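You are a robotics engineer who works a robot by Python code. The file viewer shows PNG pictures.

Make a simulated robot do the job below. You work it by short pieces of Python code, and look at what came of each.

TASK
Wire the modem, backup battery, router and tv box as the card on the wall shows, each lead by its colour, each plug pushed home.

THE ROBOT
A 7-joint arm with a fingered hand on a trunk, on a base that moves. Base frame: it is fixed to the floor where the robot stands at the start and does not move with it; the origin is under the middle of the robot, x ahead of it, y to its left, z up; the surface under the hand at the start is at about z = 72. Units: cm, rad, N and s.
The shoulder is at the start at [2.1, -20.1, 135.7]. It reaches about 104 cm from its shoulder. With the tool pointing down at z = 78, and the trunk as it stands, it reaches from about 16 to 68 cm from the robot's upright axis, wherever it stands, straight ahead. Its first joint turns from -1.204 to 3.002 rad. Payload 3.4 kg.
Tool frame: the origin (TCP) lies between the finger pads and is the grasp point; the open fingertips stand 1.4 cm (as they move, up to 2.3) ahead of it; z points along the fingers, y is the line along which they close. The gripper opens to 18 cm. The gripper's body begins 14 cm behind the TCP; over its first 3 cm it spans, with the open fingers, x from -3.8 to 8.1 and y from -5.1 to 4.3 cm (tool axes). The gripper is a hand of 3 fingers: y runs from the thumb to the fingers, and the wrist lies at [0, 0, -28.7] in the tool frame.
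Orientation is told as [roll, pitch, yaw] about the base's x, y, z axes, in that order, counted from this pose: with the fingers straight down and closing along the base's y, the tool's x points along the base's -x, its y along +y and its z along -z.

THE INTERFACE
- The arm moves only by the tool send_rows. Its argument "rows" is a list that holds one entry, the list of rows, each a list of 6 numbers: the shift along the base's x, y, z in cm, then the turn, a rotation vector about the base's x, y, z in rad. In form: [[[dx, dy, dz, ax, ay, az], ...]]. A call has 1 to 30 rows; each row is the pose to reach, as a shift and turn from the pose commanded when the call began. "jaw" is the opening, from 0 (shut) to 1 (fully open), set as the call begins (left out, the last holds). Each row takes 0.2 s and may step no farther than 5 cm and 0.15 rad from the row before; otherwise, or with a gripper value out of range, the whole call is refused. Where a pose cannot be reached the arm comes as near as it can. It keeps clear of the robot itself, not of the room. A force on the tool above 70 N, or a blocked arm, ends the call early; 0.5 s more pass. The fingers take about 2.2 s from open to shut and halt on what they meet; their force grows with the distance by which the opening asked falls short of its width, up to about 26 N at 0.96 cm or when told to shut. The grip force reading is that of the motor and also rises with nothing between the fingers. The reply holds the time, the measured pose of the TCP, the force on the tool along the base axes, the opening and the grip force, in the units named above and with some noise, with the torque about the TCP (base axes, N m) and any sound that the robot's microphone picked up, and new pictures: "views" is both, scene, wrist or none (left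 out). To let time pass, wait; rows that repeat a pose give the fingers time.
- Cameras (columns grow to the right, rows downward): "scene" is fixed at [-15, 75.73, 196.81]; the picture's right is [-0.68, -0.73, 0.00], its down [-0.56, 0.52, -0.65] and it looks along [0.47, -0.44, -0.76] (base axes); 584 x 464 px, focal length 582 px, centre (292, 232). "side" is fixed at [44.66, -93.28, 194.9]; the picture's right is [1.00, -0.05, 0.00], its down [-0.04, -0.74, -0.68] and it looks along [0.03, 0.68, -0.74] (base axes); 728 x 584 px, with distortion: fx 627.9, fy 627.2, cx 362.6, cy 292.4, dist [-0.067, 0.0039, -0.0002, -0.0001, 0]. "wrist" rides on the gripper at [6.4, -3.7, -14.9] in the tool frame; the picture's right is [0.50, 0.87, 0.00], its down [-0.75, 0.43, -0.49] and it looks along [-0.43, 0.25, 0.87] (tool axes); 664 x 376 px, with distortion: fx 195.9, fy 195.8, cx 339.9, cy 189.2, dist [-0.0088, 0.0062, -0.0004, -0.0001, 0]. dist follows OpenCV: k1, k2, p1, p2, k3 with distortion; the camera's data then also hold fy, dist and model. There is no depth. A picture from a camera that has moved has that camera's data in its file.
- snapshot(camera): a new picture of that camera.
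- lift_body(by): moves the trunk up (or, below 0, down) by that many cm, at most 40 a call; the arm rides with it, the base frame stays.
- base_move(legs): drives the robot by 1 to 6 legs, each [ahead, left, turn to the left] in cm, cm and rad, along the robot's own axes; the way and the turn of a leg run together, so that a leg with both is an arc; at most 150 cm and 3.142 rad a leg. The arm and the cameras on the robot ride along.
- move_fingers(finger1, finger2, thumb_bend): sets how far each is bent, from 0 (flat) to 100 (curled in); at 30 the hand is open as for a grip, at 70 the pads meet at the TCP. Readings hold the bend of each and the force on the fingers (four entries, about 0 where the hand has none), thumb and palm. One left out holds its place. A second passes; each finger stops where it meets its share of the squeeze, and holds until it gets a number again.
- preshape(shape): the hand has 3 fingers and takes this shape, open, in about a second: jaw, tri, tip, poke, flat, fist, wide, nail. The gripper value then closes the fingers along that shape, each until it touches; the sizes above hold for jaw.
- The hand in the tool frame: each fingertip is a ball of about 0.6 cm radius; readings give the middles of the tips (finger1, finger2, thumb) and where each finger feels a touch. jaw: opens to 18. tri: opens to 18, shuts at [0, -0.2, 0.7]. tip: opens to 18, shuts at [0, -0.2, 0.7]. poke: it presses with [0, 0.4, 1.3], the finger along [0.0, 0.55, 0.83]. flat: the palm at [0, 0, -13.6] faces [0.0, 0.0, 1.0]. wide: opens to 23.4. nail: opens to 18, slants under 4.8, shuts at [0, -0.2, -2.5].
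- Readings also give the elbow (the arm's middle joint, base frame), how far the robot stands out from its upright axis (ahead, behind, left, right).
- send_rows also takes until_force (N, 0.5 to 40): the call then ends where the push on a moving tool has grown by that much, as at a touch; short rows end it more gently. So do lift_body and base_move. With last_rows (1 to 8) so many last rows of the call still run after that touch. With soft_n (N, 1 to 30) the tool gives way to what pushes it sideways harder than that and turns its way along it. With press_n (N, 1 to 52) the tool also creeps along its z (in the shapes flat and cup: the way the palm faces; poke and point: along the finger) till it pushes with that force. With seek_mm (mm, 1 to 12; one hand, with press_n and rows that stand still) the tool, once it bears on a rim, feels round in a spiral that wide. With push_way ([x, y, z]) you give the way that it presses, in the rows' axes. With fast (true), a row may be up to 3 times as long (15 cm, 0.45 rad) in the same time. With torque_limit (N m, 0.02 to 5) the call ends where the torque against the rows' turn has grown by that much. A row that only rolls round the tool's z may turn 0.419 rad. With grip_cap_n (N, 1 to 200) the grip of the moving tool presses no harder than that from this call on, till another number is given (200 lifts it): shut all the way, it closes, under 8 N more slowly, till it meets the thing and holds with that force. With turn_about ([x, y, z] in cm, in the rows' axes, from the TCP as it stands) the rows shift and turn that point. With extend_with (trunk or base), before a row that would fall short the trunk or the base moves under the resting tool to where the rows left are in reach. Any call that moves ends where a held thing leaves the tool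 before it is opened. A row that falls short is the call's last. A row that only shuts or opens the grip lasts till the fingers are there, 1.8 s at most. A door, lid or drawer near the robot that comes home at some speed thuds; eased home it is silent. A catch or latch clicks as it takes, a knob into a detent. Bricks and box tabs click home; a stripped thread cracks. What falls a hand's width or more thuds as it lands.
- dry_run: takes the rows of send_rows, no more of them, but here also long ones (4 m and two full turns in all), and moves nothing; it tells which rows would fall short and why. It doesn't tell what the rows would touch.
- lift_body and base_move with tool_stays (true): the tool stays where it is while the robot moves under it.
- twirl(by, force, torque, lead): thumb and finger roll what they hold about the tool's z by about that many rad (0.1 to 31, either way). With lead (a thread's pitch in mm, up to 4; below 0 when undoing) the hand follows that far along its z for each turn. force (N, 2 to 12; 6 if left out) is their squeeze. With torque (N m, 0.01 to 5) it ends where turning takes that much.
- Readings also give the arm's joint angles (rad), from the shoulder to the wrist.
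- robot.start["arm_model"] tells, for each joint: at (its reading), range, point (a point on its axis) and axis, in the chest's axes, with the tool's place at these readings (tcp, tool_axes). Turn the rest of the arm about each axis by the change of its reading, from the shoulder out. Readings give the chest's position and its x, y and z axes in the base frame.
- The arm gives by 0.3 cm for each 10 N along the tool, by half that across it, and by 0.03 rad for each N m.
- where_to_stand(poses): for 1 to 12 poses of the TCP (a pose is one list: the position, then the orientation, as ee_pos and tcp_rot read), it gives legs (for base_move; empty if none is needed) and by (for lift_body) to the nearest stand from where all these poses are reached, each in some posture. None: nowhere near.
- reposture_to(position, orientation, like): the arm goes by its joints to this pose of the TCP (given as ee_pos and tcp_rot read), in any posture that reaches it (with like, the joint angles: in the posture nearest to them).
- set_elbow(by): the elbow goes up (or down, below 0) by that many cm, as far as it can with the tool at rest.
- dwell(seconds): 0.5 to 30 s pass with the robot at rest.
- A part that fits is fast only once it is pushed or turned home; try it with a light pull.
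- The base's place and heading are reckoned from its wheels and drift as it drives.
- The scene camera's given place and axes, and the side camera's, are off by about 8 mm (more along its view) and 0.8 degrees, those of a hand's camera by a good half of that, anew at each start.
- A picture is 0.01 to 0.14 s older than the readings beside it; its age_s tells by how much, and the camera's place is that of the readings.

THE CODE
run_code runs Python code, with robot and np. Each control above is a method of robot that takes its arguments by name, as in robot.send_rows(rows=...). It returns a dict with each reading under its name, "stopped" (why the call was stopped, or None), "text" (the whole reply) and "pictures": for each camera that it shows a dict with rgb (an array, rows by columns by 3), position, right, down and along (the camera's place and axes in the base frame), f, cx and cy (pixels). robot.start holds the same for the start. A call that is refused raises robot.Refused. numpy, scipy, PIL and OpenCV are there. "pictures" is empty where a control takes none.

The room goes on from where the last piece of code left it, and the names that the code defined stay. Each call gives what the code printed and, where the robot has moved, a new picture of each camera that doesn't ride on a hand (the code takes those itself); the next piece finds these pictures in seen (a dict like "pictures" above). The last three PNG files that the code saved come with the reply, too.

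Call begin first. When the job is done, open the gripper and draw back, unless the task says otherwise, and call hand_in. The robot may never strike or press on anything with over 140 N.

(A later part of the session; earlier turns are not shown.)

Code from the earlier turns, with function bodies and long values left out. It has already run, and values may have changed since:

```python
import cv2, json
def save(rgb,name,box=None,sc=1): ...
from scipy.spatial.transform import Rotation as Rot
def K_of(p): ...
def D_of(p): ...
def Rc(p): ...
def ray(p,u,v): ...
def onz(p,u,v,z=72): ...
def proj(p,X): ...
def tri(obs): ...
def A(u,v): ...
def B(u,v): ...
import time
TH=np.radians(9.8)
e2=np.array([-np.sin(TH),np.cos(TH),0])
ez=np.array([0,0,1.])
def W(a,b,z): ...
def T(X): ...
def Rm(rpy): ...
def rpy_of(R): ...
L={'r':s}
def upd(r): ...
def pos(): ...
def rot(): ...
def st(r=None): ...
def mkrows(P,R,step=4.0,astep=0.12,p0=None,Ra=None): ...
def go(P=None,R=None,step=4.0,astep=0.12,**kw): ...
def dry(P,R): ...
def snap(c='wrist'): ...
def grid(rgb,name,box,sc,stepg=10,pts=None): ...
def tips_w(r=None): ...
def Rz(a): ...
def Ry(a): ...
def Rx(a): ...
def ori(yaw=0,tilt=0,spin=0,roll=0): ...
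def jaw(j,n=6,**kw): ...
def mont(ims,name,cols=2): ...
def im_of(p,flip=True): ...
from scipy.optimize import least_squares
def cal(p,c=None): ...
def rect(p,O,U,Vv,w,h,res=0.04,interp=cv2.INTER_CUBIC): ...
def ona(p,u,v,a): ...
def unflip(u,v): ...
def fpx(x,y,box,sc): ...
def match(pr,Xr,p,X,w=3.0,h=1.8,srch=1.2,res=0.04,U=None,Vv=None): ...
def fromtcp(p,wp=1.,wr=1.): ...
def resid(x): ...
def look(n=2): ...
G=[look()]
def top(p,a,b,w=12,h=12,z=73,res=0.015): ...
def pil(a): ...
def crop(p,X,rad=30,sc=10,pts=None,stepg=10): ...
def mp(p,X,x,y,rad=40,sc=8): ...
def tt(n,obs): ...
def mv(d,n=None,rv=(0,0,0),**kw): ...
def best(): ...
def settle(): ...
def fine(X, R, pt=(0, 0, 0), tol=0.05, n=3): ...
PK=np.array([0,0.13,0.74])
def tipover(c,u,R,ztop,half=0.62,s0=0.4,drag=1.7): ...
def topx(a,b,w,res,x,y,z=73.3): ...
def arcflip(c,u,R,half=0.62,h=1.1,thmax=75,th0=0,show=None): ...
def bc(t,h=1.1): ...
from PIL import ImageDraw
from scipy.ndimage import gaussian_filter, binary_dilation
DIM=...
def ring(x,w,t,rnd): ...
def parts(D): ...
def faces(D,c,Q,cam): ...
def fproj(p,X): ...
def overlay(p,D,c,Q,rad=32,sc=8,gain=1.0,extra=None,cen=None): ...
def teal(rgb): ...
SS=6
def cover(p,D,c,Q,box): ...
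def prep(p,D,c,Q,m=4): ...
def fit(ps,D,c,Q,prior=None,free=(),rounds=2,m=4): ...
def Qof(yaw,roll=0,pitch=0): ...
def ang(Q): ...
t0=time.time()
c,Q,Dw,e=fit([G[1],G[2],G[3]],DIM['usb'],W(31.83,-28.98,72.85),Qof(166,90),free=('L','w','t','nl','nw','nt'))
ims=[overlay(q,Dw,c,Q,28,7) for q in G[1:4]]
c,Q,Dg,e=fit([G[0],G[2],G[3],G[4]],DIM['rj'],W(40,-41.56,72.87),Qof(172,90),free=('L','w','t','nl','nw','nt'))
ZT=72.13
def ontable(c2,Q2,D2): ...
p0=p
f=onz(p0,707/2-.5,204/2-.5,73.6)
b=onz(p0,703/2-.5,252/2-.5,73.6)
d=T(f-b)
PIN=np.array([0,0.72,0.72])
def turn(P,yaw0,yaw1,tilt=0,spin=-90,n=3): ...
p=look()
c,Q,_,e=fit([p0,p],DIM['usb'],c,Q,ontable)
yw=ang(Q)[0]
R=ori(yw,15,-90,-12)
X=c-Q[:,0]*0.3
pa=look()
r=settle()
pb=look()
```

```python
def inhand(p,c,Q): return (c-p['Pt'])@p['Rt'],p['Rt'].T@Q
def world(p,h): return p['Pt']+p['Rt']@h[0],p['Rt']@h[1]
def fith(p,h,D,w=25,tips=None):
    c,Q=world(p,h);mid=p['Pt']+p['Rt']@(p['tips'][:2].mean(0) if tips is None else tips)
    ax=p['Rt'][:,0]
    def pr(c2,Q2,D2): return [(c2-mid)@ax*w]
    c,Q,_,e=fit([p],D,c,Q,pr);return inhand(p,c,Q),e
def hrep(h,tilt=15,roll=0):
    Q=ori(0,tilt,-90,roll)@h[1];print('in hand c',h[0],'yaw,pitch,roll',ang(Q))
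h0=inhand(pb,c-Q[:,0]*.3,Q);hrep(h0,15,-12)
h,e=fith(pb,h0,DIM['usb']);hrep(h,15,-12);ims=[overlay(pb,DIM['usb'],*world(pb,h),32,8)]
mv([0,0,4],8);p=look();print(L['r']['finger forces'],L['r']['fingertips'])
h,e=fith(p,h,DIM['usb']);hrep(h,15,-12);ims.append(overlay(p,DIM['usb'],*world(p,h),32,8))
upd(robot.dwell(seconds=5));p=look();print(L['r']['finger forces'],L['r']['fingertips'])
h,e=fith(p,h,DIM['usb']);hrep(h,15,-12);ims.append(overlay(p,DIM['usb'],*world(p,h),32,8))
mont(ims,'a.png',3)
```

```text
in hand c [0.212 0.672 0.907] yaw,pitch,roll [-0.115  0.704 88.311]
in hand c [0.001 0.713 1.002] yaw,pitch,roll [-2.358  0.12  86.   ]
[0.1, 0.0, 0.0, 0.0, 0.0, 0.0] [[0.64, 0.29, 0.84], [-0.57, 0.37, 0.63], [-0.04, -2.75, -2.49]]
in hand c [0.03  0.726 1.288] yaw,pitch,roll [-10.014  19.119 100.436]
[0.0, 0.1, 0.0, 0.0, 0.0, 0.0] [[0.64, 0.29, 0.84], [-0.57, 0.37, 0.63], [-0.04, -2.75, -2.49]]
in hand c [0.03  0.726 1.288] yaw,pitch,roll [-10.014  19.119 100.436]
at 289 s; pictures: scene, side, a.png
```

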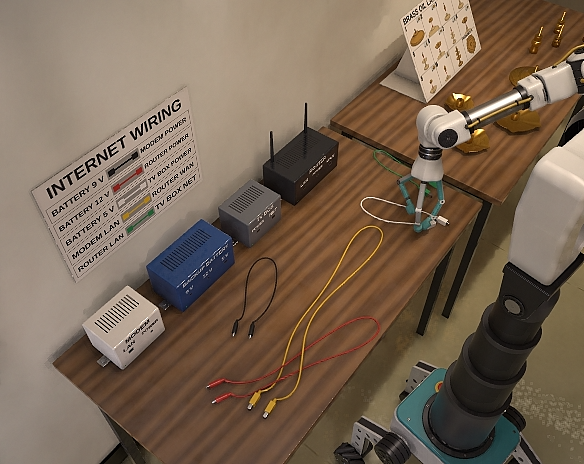

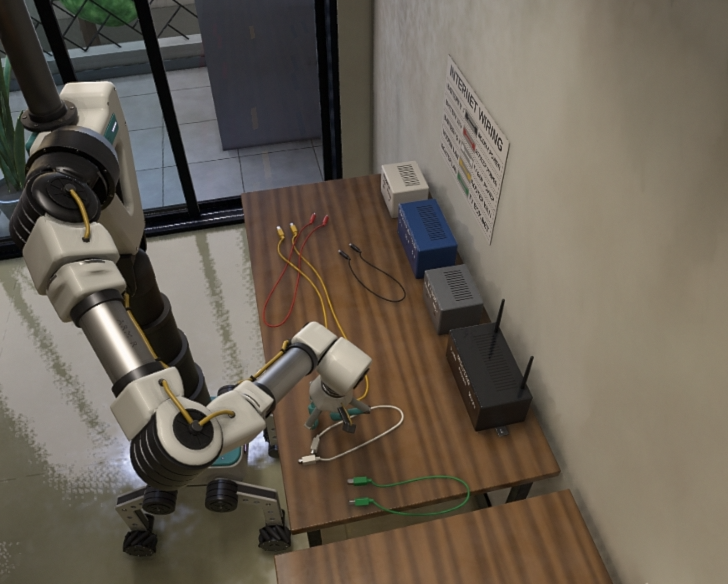

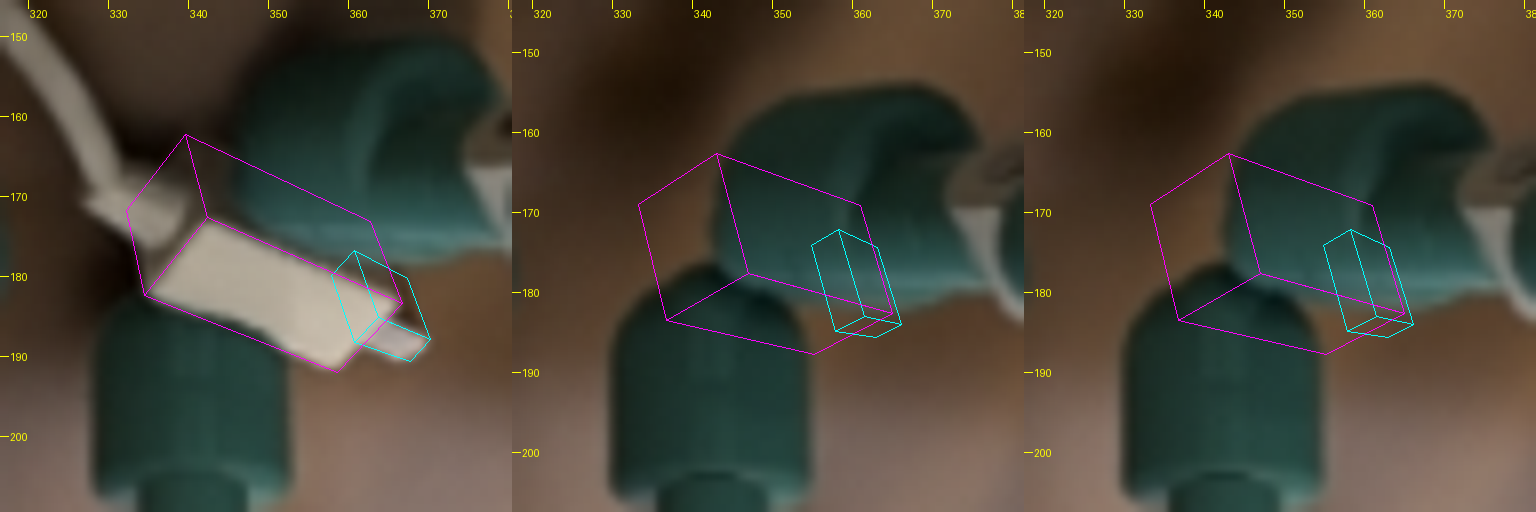

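```python
mv([0,0,4],3);upd(robot.move_fingers(finger1=50,finger2=50))
turn(W(34,-28,82),yw,10,0,n=4)
go(W(34,-29,79),ori(0,0,-60))
p=look();grid(p['rgb'],'a.png',(0,0,664,376),2,40)
mont([pil(top(p,33,-31,12,12,73.3,12/800))],'b.png',1)
```

```text
at 300 s; pictures: scene, side, a.png, b.png
```

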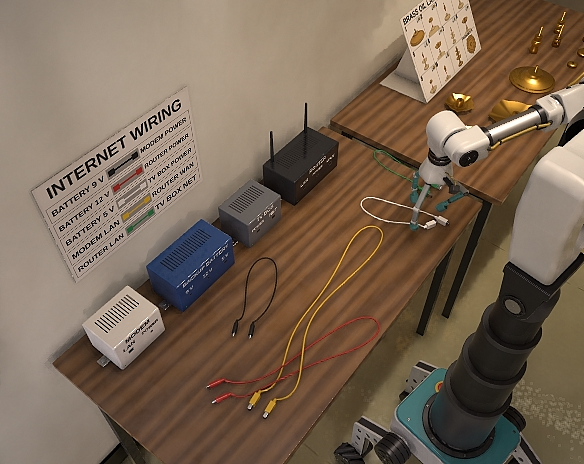

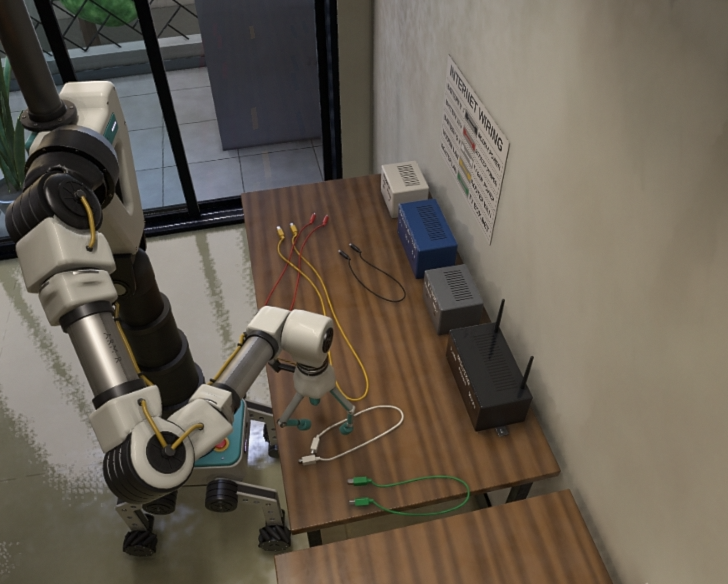

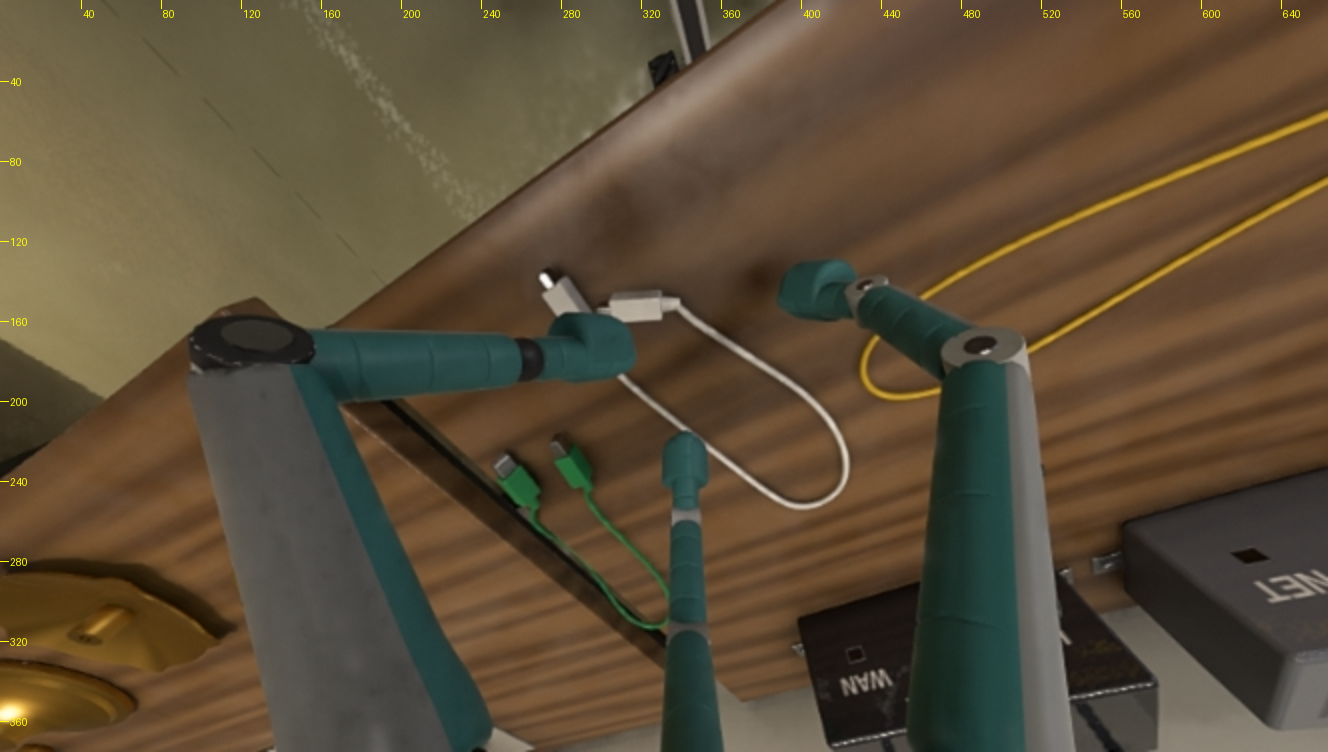

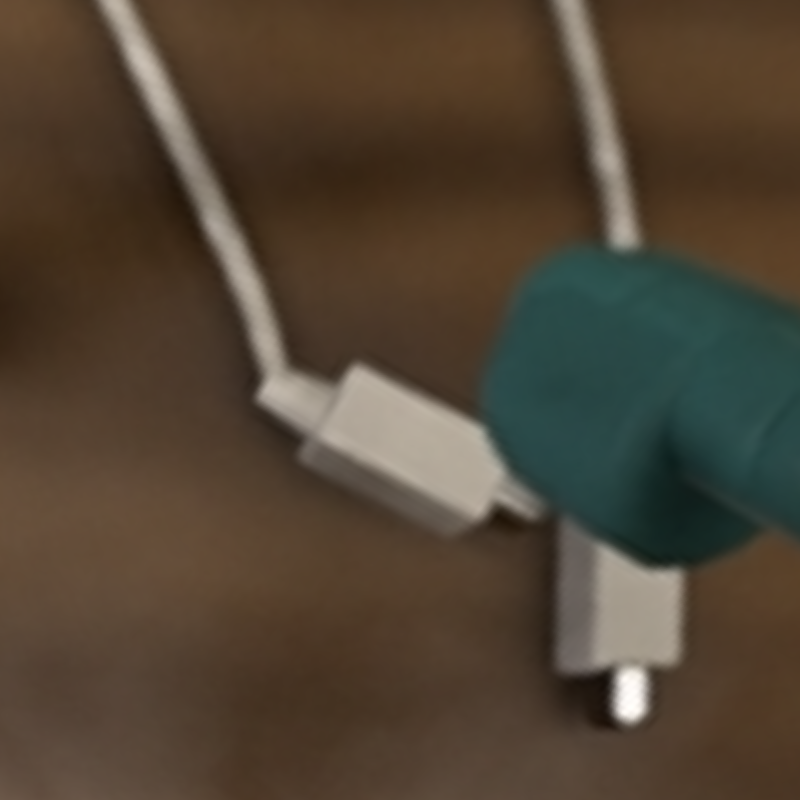

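```python
mv([0,0,4],3)
upd(robot.move_fingers(thumb_bend=45));upd(robot.preshape(shape='poke'))
c=W(39.97,-41.57,0);u=Rz(np.radians(-9))@e2;R=ori(-9,0,-90)
go(W(40,-41.5,81),R)
tipover(c,u,R,73.65,half=.6,s0=0.8)
S=[look(1)]
for k in (0.9,0.6,0.5,0.4,0.3):
    mv(u*k,int(k*10)+1,press_n=3.5,push_way=[0,0,-1]);S.append(look(1));r=L['r'];print(r['stopped'],T(S[-1]['Pt']+S[-1]['Rt']@PK),T(r['mean force']),r['finger forces'][4])
mont([crop(p,c+u+ez*73,36,6) for p in S],'a.png',3)
```

```text
fine [-0.115  0.014  0.059]
touch None [ 39.877 -41.733  74.33 ] [0.16, 0.0, 2.04] [0.0, 0.0, 0.0, 0.1, 2.5, 0.0] [-0.05, -0.04, 0.68]
None [ 40.032 -40.861  74.315] [-0.576 -1.22   5.38 ] 3.2
None [ 40.101 -40.076  74.267] [-0.177  0.386  2.91 ] 3.1
None [ 40.15  -39.574  74.056] [0.132 1.469 2.44 ] 2.6
None [ 40.302 -39.26   73.657] [-0.029 -0.401  0.39 ] 0.0
None [ 40.18  -39.037  73.167] [ 0.531  0.548 -0.22 ] 0.1
at 332 s; pictures: scene, side, a.png
```

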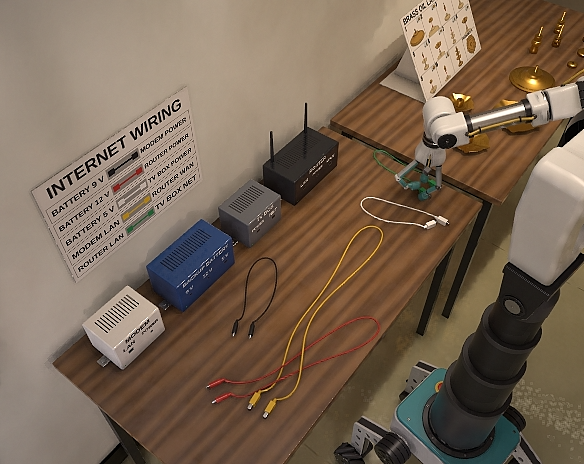

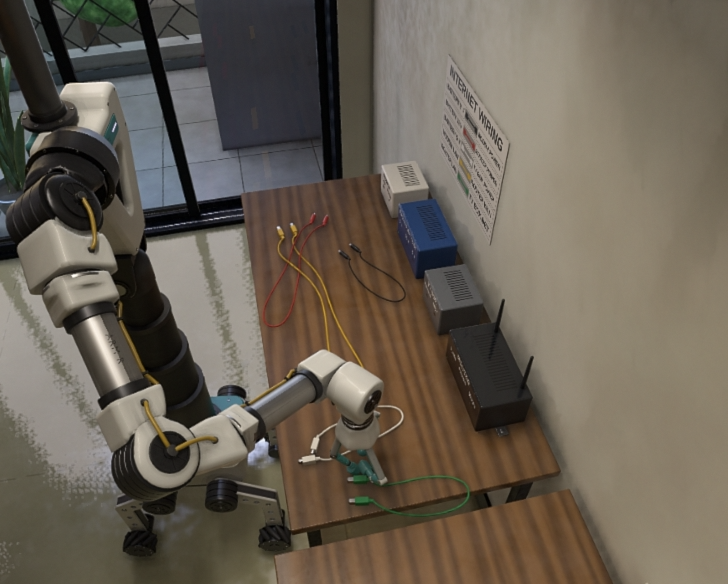

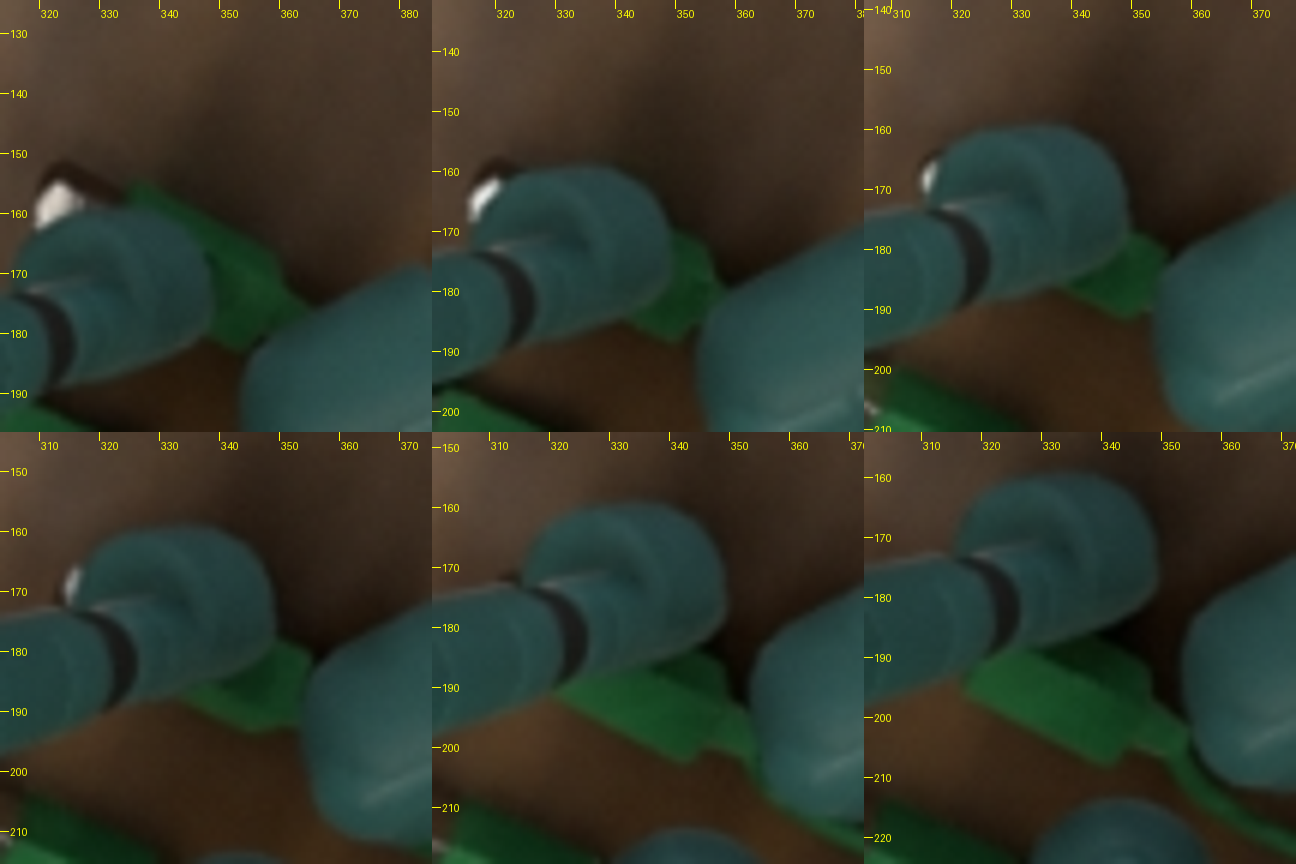

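```python
mv([0,0,6],4)
upd(robot.preshape(shape='jaw'));jaw(0.25,10)
go(W(40,-41,79),ori(-9,0,-60));p0=look()
go(W(40,-41,80),ori(-189,0,0),astep=.14);go(W(40,-41,78),ori(-189,20,0));st();p=look()
c,Q,_,e=fit([p0,p],DIM['rj'],W(40,-41.3,72.87),Qof(171,90),ontable);print(T(c),ang(Q),e)
c2,Q2,_,e=fit([p0,p],DIM['rj'],W(39,-45.7,73),Qof(172,50),ontable);print(T(c2),ang(Q2),e)
mont([overlay(q,DIM['rj'],c,Q,50,6) for q in(p0,p)]+[overlay(q,DIM['rj'],c2,Q2,50,6) for q in(p0,p)],'a.png')
```

```text
t 345.3 T [ 39.882 -41.068  78.05 ] rpy [0.001, -0.344, -3.131] F [0.428 0.129 0.7  ] w 4.56 gf 0.0 stop None q [0.709, 0.787, -1.04, 1.51, 1.194, -1.688, 2.166]
[ 39.998 -41.204  72.714] [168.15    1.388  91.617] 8.83632833363769
[ 39.437 -45.92   72.862] [168.094   0.079  95.12 ] 9.579036265598326
at 346 s; pictures: scene, side, a.png
```

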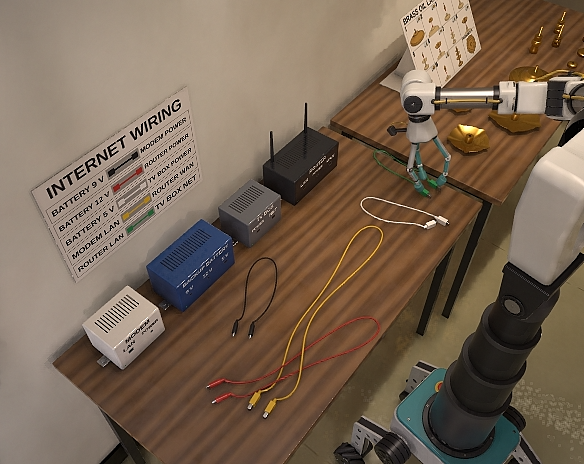

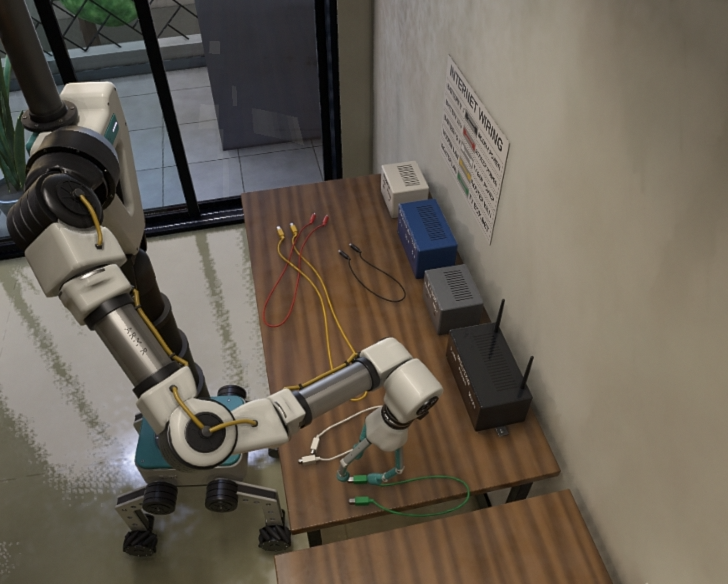

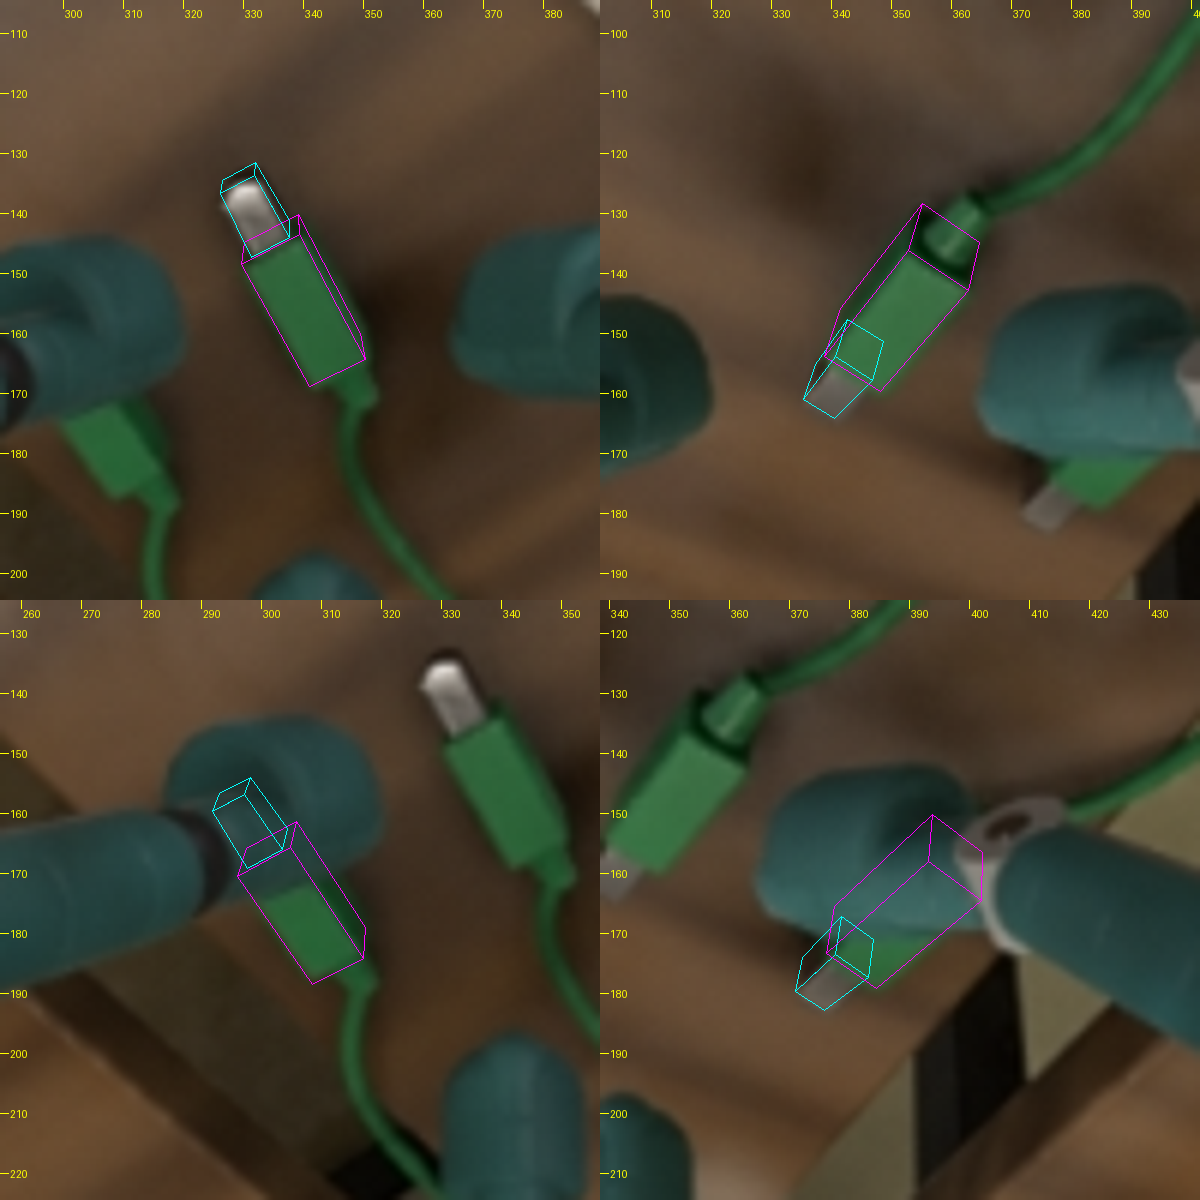

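```python
r=upd(robot.move_fingers(finger1=68,finger2=68,thumb_bend=61));r=settle();print(r['fingertips'])
yw=ang(Q)[0]-360;R=ori(yw,20,0)
PB=np.array([0,-0.88,0.72])
X=c-Q[:,0]*0.15;X[2]=ZT+1.08
go(X+ez*2-R@PB,R,step=1);fine(X+ez*2,R,PB,n=1);mv([0,0,-2],10,until_force=2,grip_cap_n=14);print(fine(X,R,PB,n=1));settle();print(L['r']['mean force'],L['r']['finger forces'],T(tips_w()))
pa=look()
def fs(): r=L['r'];print('ff',r['finger forces'][:3],'gf',r['gripper_force'],'tips',r['fingertips'],'touch',r.get('touch'),'F',T(r['mean force'] if 'mean force' in r else r['force']))
r=upd(robot.move_fingers(finger1=70,finger2=70,thumb_bend=72));r=settle();fs()
pb=look()
def fith(p,h,D,w=25):
    c,Q=world(p,h);t=p['tips'];mid=p['Pt']+p['Rt']@((t[:2].mean(0)+t[2])/2);ax=p['Rt'][:,1]
    def pr(c2,Q2,D2): return [(c2-mid)@ax*w]
    c,Q,_,e=fit([p],D,c,Q,pr);return inhand(p,c,Q),e
def hrep(h,tilt=20,roll=0):
    Q=ori(0,tilt,0,roll)@h[1];print('in hand c',h[0],'yaw,pitch,roll',ang(Q))
D=DIM['rj'];ims=[overlay(pa,D,c,Q,32,7)]
h=inhand(pb,c,Q);hrep(h);h,e=fith(pb,h,D);hrep(h);ims.append(overlay(pb,D,*world(pb,h),32,7))
for dz in (0.4,0.6):
    mv([0,0,dz],3);p=look();fs();h,e=fith(p,h,D);hrep(h);ims.append(overlay(p,D,*world(p,h),32,7))
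mont(ims,'a.png',2)
```

```text
[[1.02, 0.5, 0.68], [-1.05, 0.55, 0.7], [0.05, -2.73, 0.66]]
[-0.023 -0.001 -0.044]
[0.01, -0.39, 0.11] [0.0, 0.0, 0.0, 0.0, 0.1, 0.1] [[ 40.843 -42.822  72.971]
 [ 38.923 -42.468  73.661]
 [ 40.626 -39.475  73.328]]
ff [4.6, 4.5, 0.1] gf 8.5 tips [[0.43, 0.27, 0.71], [-0.59, 0.16, 0.71], [-0.02, -1.86, 0.99]] touch [[0.42, -0.08, 0.8], [-0.47, -0.06, 0.77], [0.06, -1.39, 0.91]] F [0.074 0.078 1.61 ]
in hand c [ 0.006 -0.866  1.436] yaw,pitch,roll [ 0.206  1.411 91.731]
in hand c [-0.15  -0.72   1.336] yaw,pitch,roll [ 0.843 -1.588 95.438]
ff [4.3, 4.0, 0.0] gf 8.3 tips [[0.43, 0.27, 0.71], [-0.59, 0.16, 0.71], [-0.02, -1.86, 0.99]] touch [[0.47, -0.12, 0.76], [-0.51, -0.13, 0.65], [0.01, -1.41, 0.94]] F [-0.226  0.1   -0.44 ]
in hand c [-0.295 -0.664  1.738] yaw,pitch,roll [ 1.707 -2.339 95.983]
ff [4.3, 4.2, 0.0] gf 8.2 tips [[0.43, 0.27, 0.71], [-0.59, 0.16, 0.71], [-0.02, -1.86, 0.99]] touch [[0.5, -0.15, 0.76], [-0.51, -0.05, 0.81], [0.05, -1.49, 0.92]] F [-0.051  0.293 -0.04 ]
in hand c [-0.287 -0.683  1.73 ] yaw,pitch,roll [ 2.174 -2.315 94.127]
at 362 s; pictures: scene, side, a.png
```

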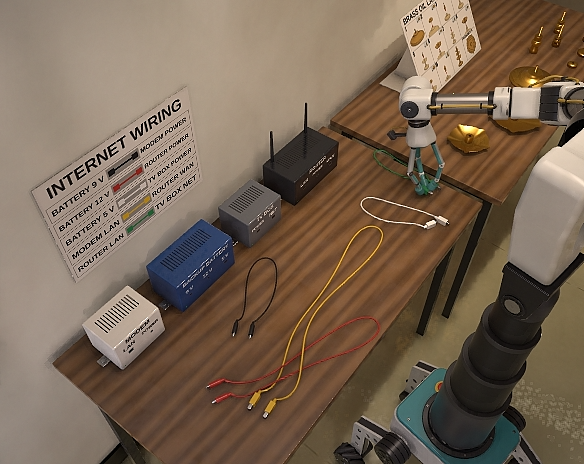

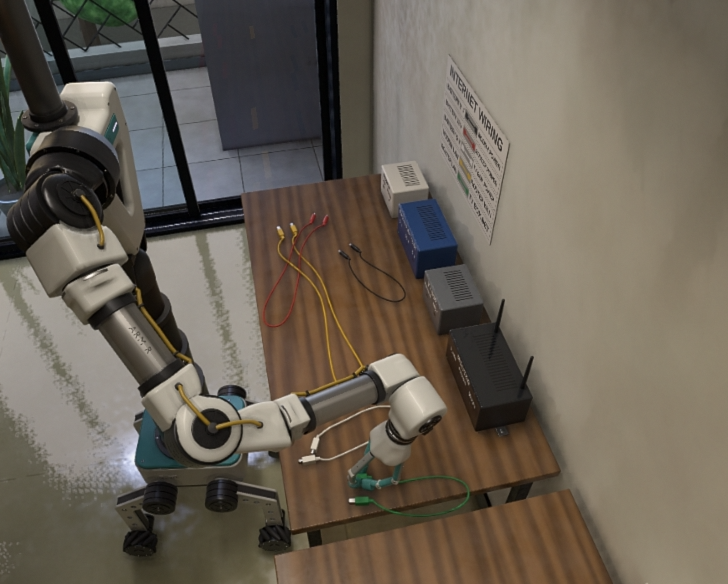

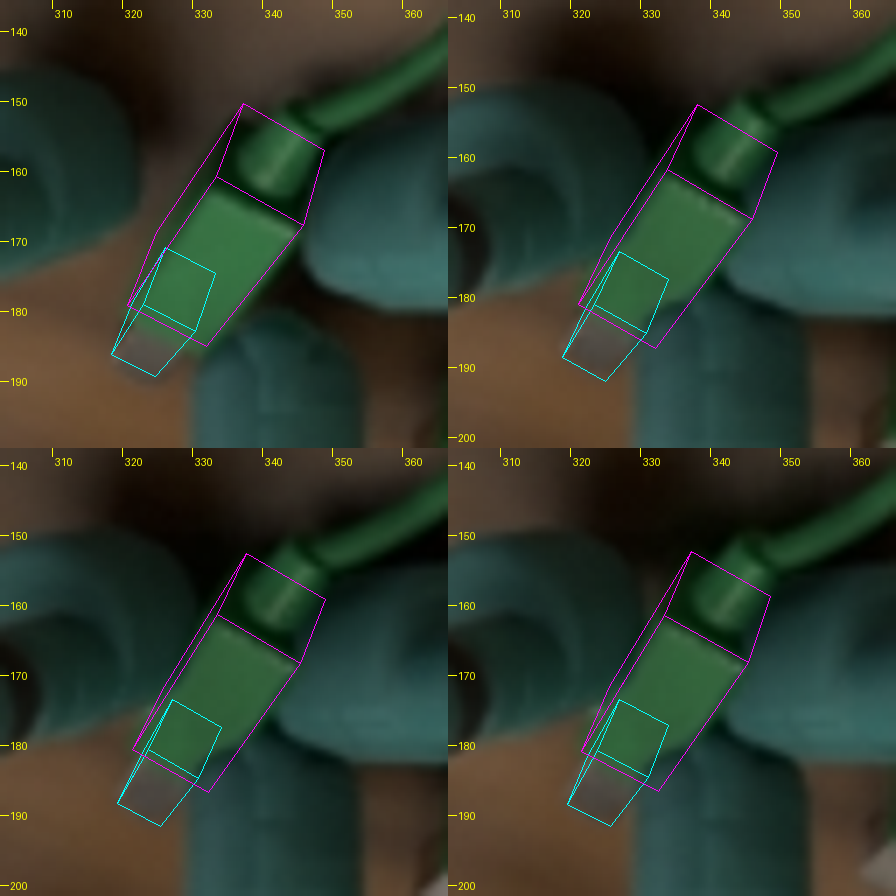

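```python
def fixed(X,rad=(60,70),sc=(5,4)):
    out=[]
    for n,ra,s_ in zip(('scene','side'),rad,sc):
        q=robot.snapshot(camera=n)['pictures'][n];out.append(crop(q,X,ra,s_,stepg=50))
    return out
ims=[]
mv(W(0,3,6),10);p=look();fs();h1,e=fith(p,h,D);hrep(h1);ims+=fixed(W(48,-38,78),(60,75),(5,4))
mv(W(2,8,10),14);p=look();fs();h1,e=fith(p,h,D);hrep(h1);ims+=fixed(W(48,-35,78),(60,75),(5,4))
mont(ims,'a.png',2);grid(p['rgb'],'b.png',(0,0,664,376),2,40)
```

```text
ff [4.6, 4.3, 0.0] gf 8.3 tips [[0.43, 0.27, 0.71], [-0.54, 0.22, 0.77], [-0.02, -1.86, 0.99]] touch [[0.36, -0.12, 0.7], [-0.51, -0.17, 0.97], [0.05, -1.54, 0.99]] F [ 0.063 -0.397 -0.23 ]
in hand c [ 0.123 -0.778  1.327] yaw,pitch,roll [ 1.52  -2.737 91.228]
ff [4.6, 4.4, 0.1] gf 8.2 tips [[0.43, 0.27, 0.71], [-0.54, 0.22, 0.77], [-0.02, -1.86, 0.99]] touch [[0.37, -0.05, 0.67], [-0.5, -0.15, 0.98], [0.0, -1.52, 0.99]] F [-0.089  0.015 -0.22 ]
in hand c [-0.055 -0.76   1.788] yaw,pitch,roll [-0.271 -3.825 86.622]
at 369 s; pictures: scene, side, a.png, b.png
```

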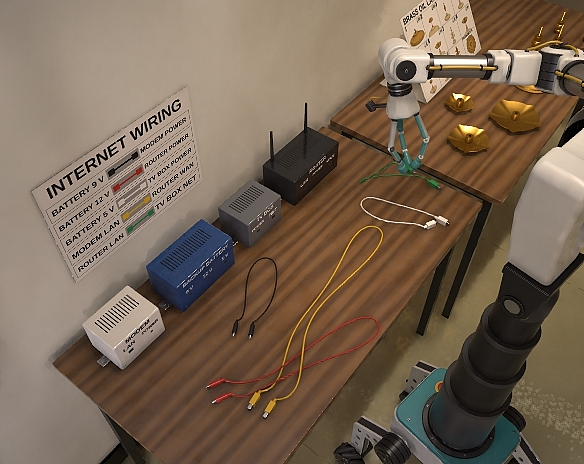

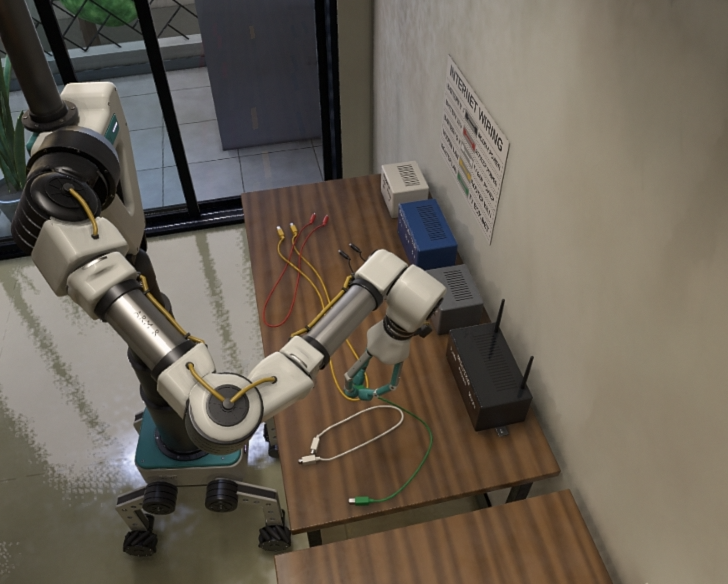

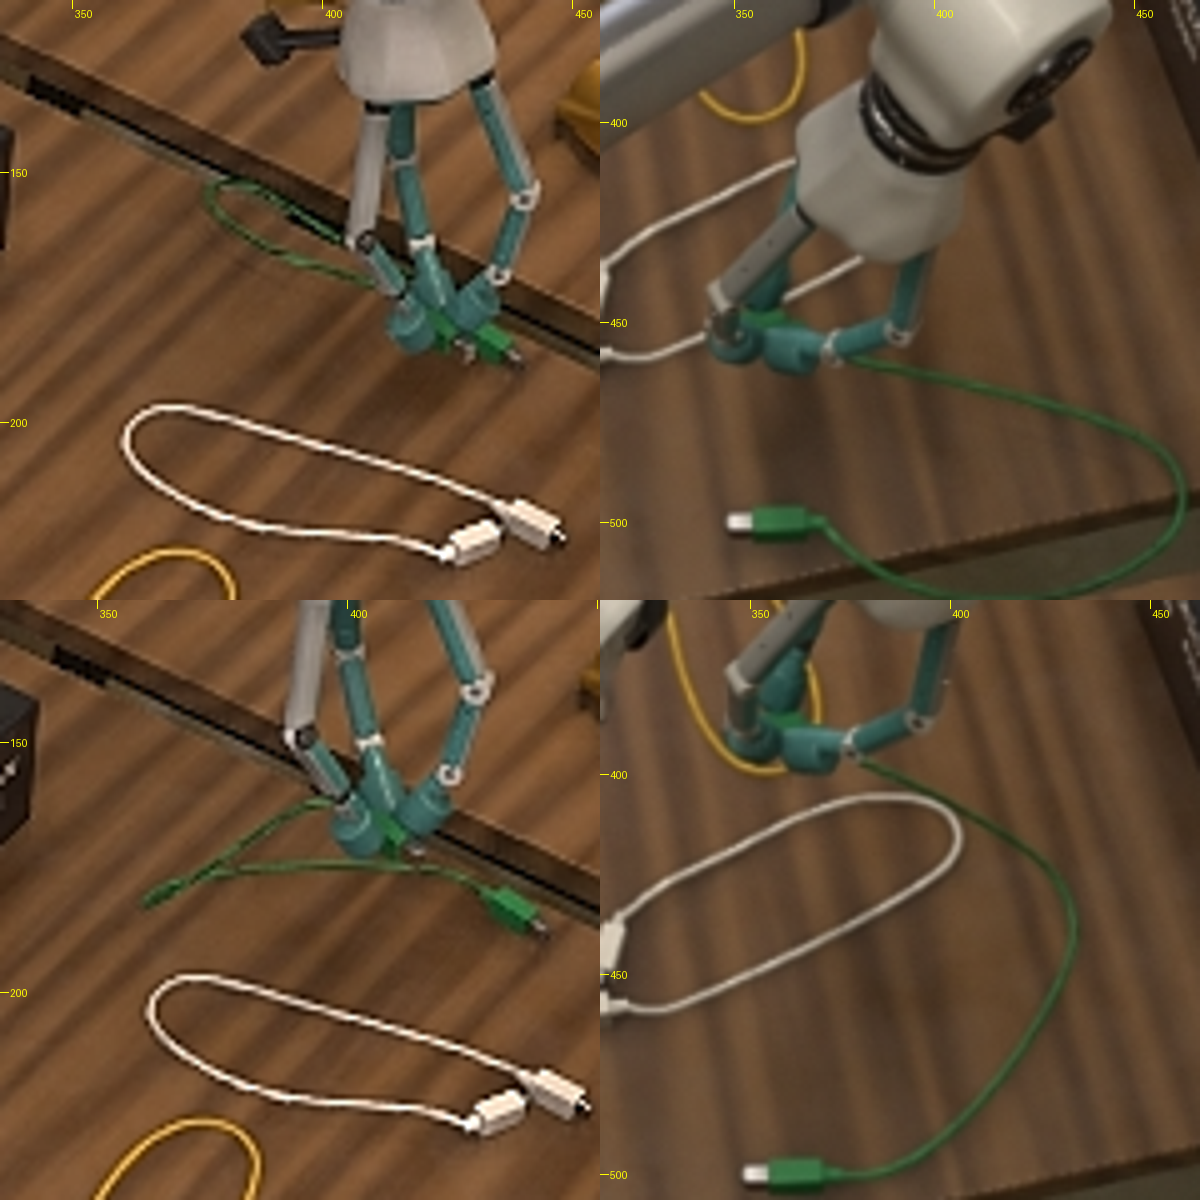

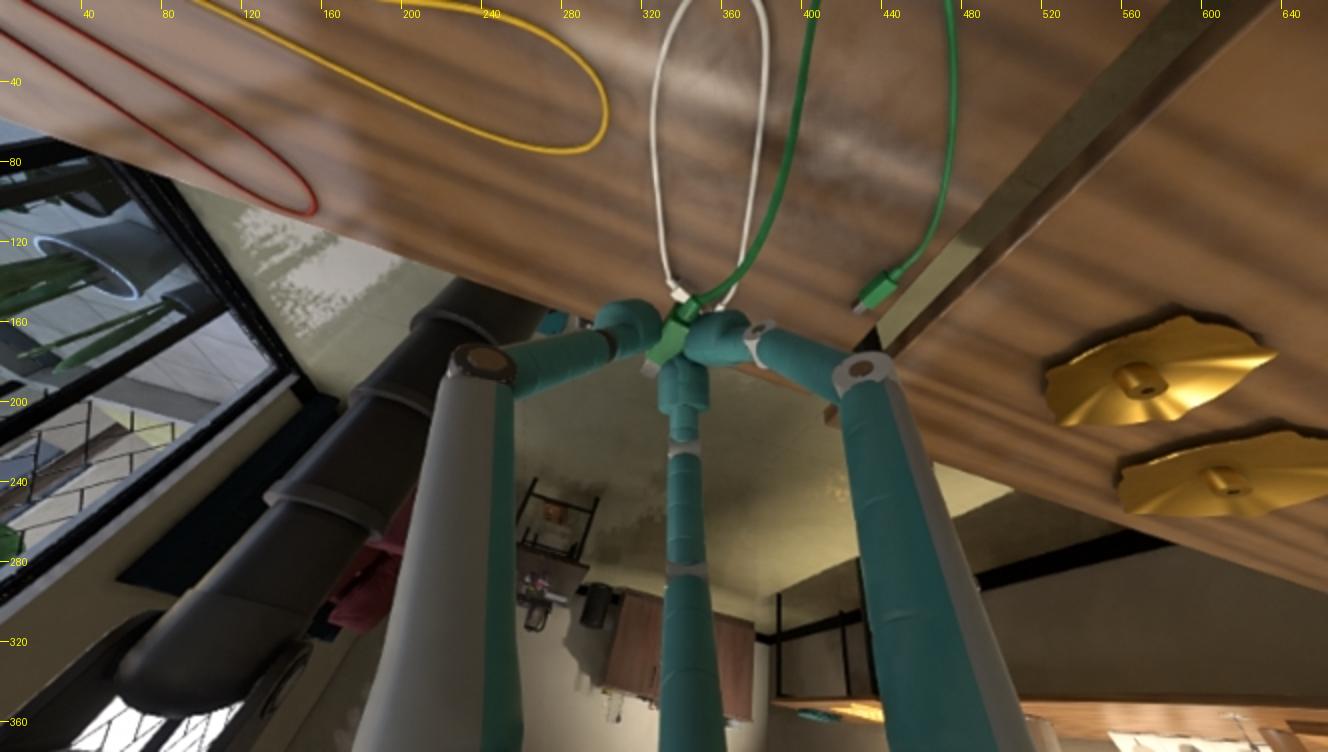

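```python
ims=[]
R=ori(yw,10,0)
go(W(42,-30,104),R,step=1.2);settle();ims+=fixed(W(45,-35,88),(90,110),(10/3,30/11))
go(W(42,-30,120),R,step=1.0);upd(robot.dwell(seconds=2));fs();st();ims+=fixed(W(45,-33,98),(90,110),(10/3,30/11))
mont(ims,'a.png',2);p=look();grid(p['rgb'],'b.png',(0,0,664,376),2,40)
```

```text
ff [4.6, 4.4, 0.1] gf 8.6 tips [[0.43, 0.27, 0.71], [-0.54, 0.22, 0.77], [-0.02, -1.86, 0.99]] touch [[0.43, -0.08, 0.7], [-0.46, -0.06, 1.07], [-0.04, -1.46, 1.03]] F [ 0.009 -0.063 -0.3  ]
t 378.4 T [ 41.948 -29.693 120.03 ] rpy [0.004, -0.176, 3.105] F [-1.053 -0.224 -0.9  ] w 0.71 gf 8.6 stop None q [1.892, 0.916, -1.562, 2.002, 2.016, -1.801, 2.749]
at 380 s; pictures: scene, side, a.png, b.png
```

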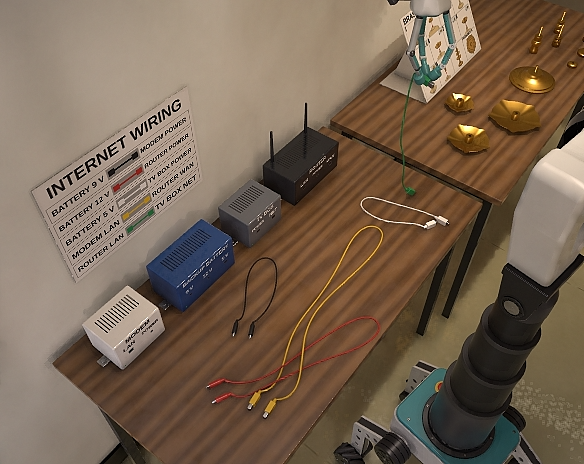

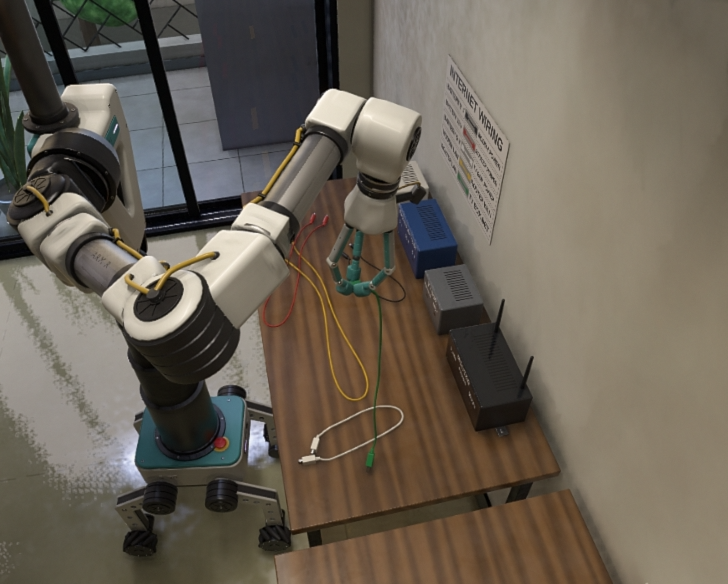

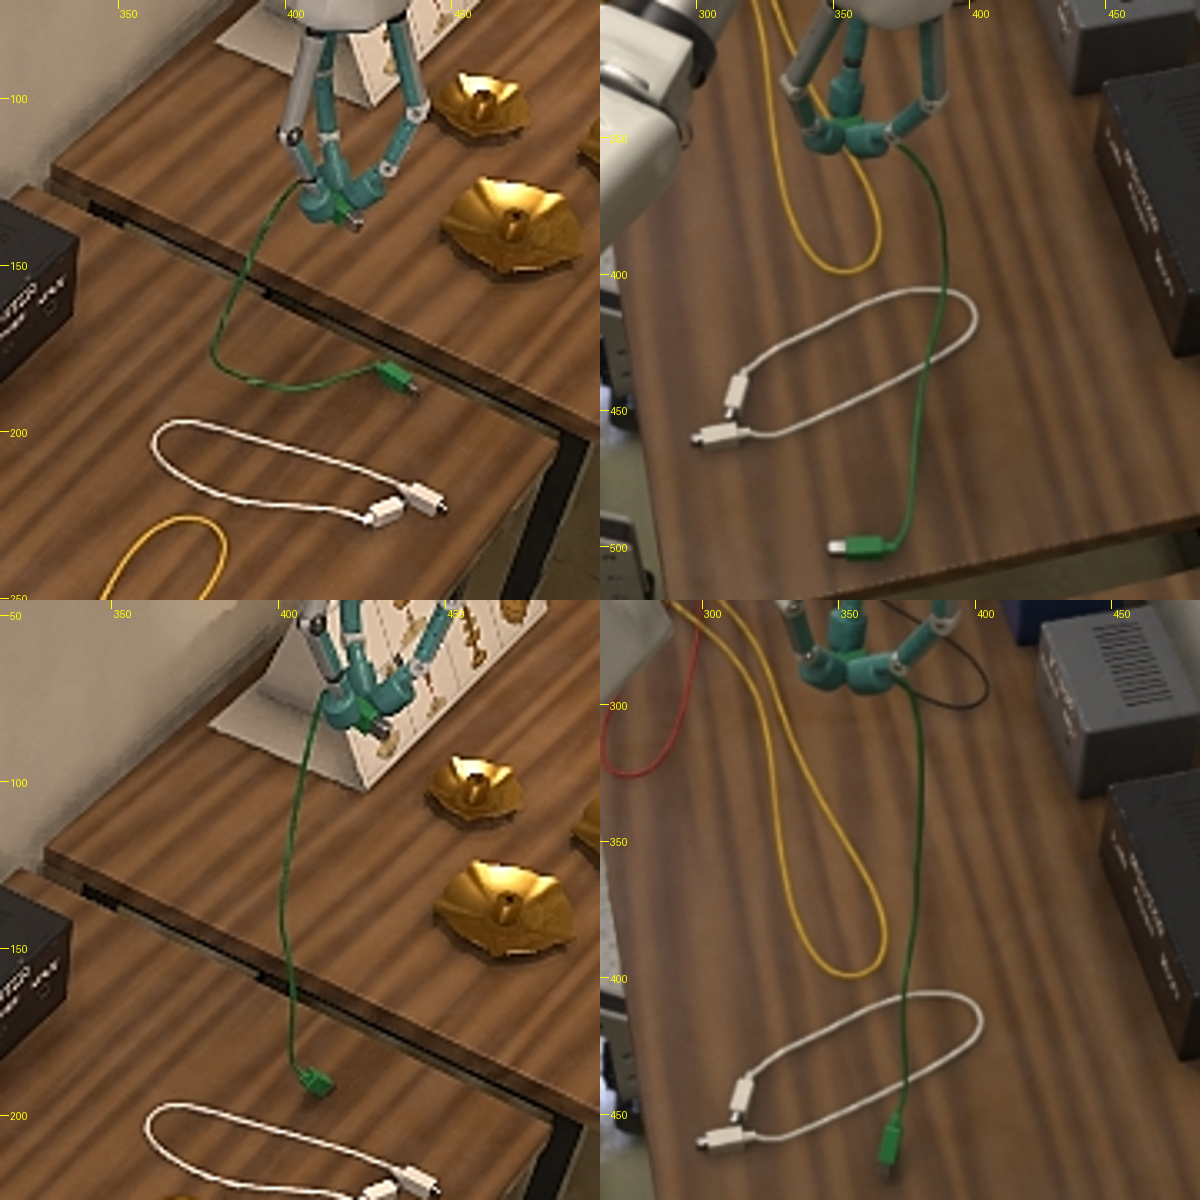

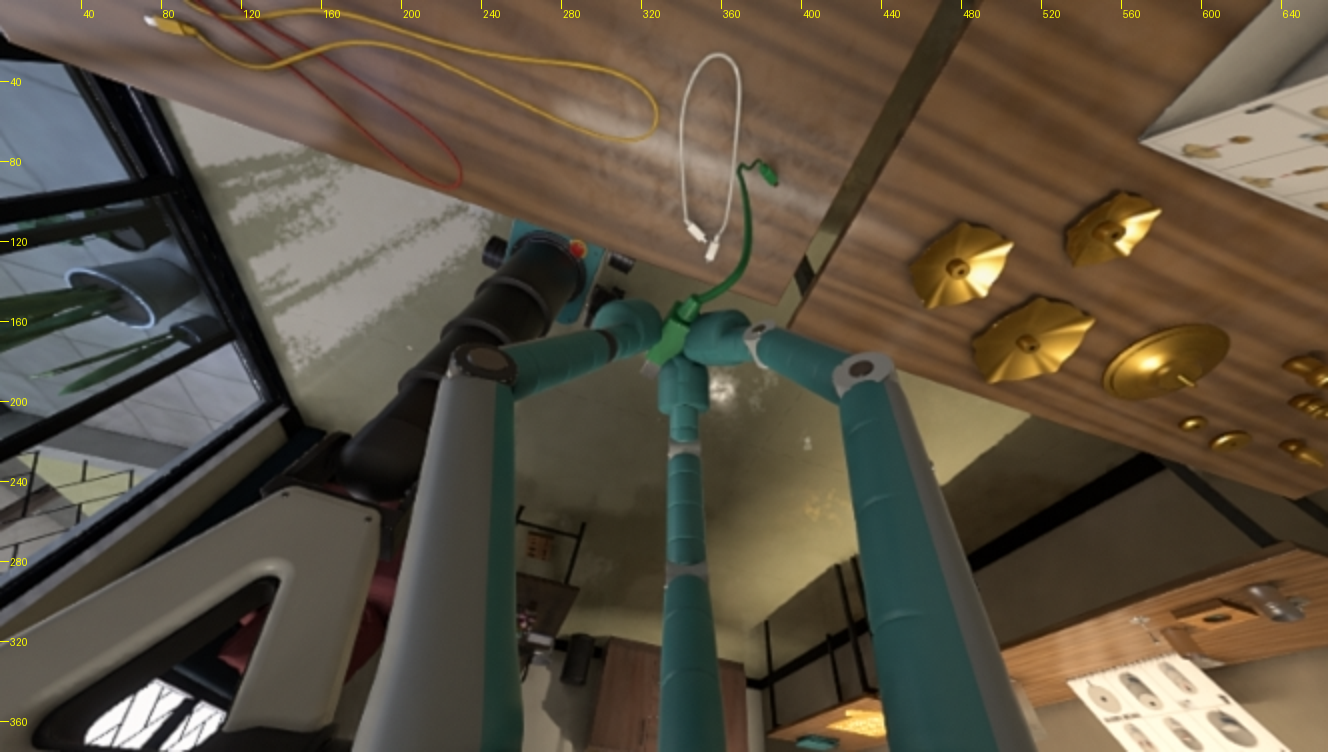

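```python
mv([0,0,5],5)
go(W(44,-20,125),ori(yw,0,0),step=1.0);st()
for y in (-130,-65,0): go(W(46,-14,125),ori(y,0,0),step=1.0,astep=0.07);st()
upd(robot.dwell(seconds=3));fs()
ims=fixed(W(44,-14,82),(40,50),(7.5,6));mont(ims,'a.png',2)
p=look();grid(p['rgb'],'b.png',(0,0,664,376),2,40)
```

```text
t 384.3 T [ 44.052 -19.98  125.25 ] rpy [-0.004, 0.003, 3.105] F [ 0.656 -0.316  1.   ] w 0.71 gf 8.0 stop None q [2.122, 0.742, -1.676, 2.073, 2.047, -1.611, 2.929]
t 388.2 T [ 45.959 -13.936 124.96 ] rpy [-0.001, -0.004, -2.099] F [-0.425  0.479 -0.4  ] w 0.71 gf 8.1 stop None q [1.99, 0.592, -1.536, 1.998, 1.995, -1.674, 1.96]
t 392.3 T [ 45.942 -14.034 125.09 ] rpy [0.0, 0.006, -0.962] F [0.133 0.18  0.3  ] w 0.71 gf 8.4 stop None q [1.881, 0.597, -1.412, 2.002, 1.948, -1.756, 0.853]
t 396.3 T [ 46.018 -14.119 124.83 ] rpy [0.002, 0.0, 0.172] F [-0.394  0.068  0.4  ] w 0.71 gf 8.5 stop None q [1.854, 0.595, -1.386, 2.005, 1.93, -1.773, -0.272]
ff [4.5, 4.2, 0.1] gf 8.5 tips [[0.43, 0.27, 0.71], [-0.54, 0.22, 0.77], [-0.02, -1.86, 0.99]] touch [[0.46, -0.03, 0.71], [-0.54, -0.11, 0.98], [-0.06, -1.49, 1.02]] F [-0.    -0.061 -0.31 ]
at 400 s; pictures: scene, side, a.png, b.png
```

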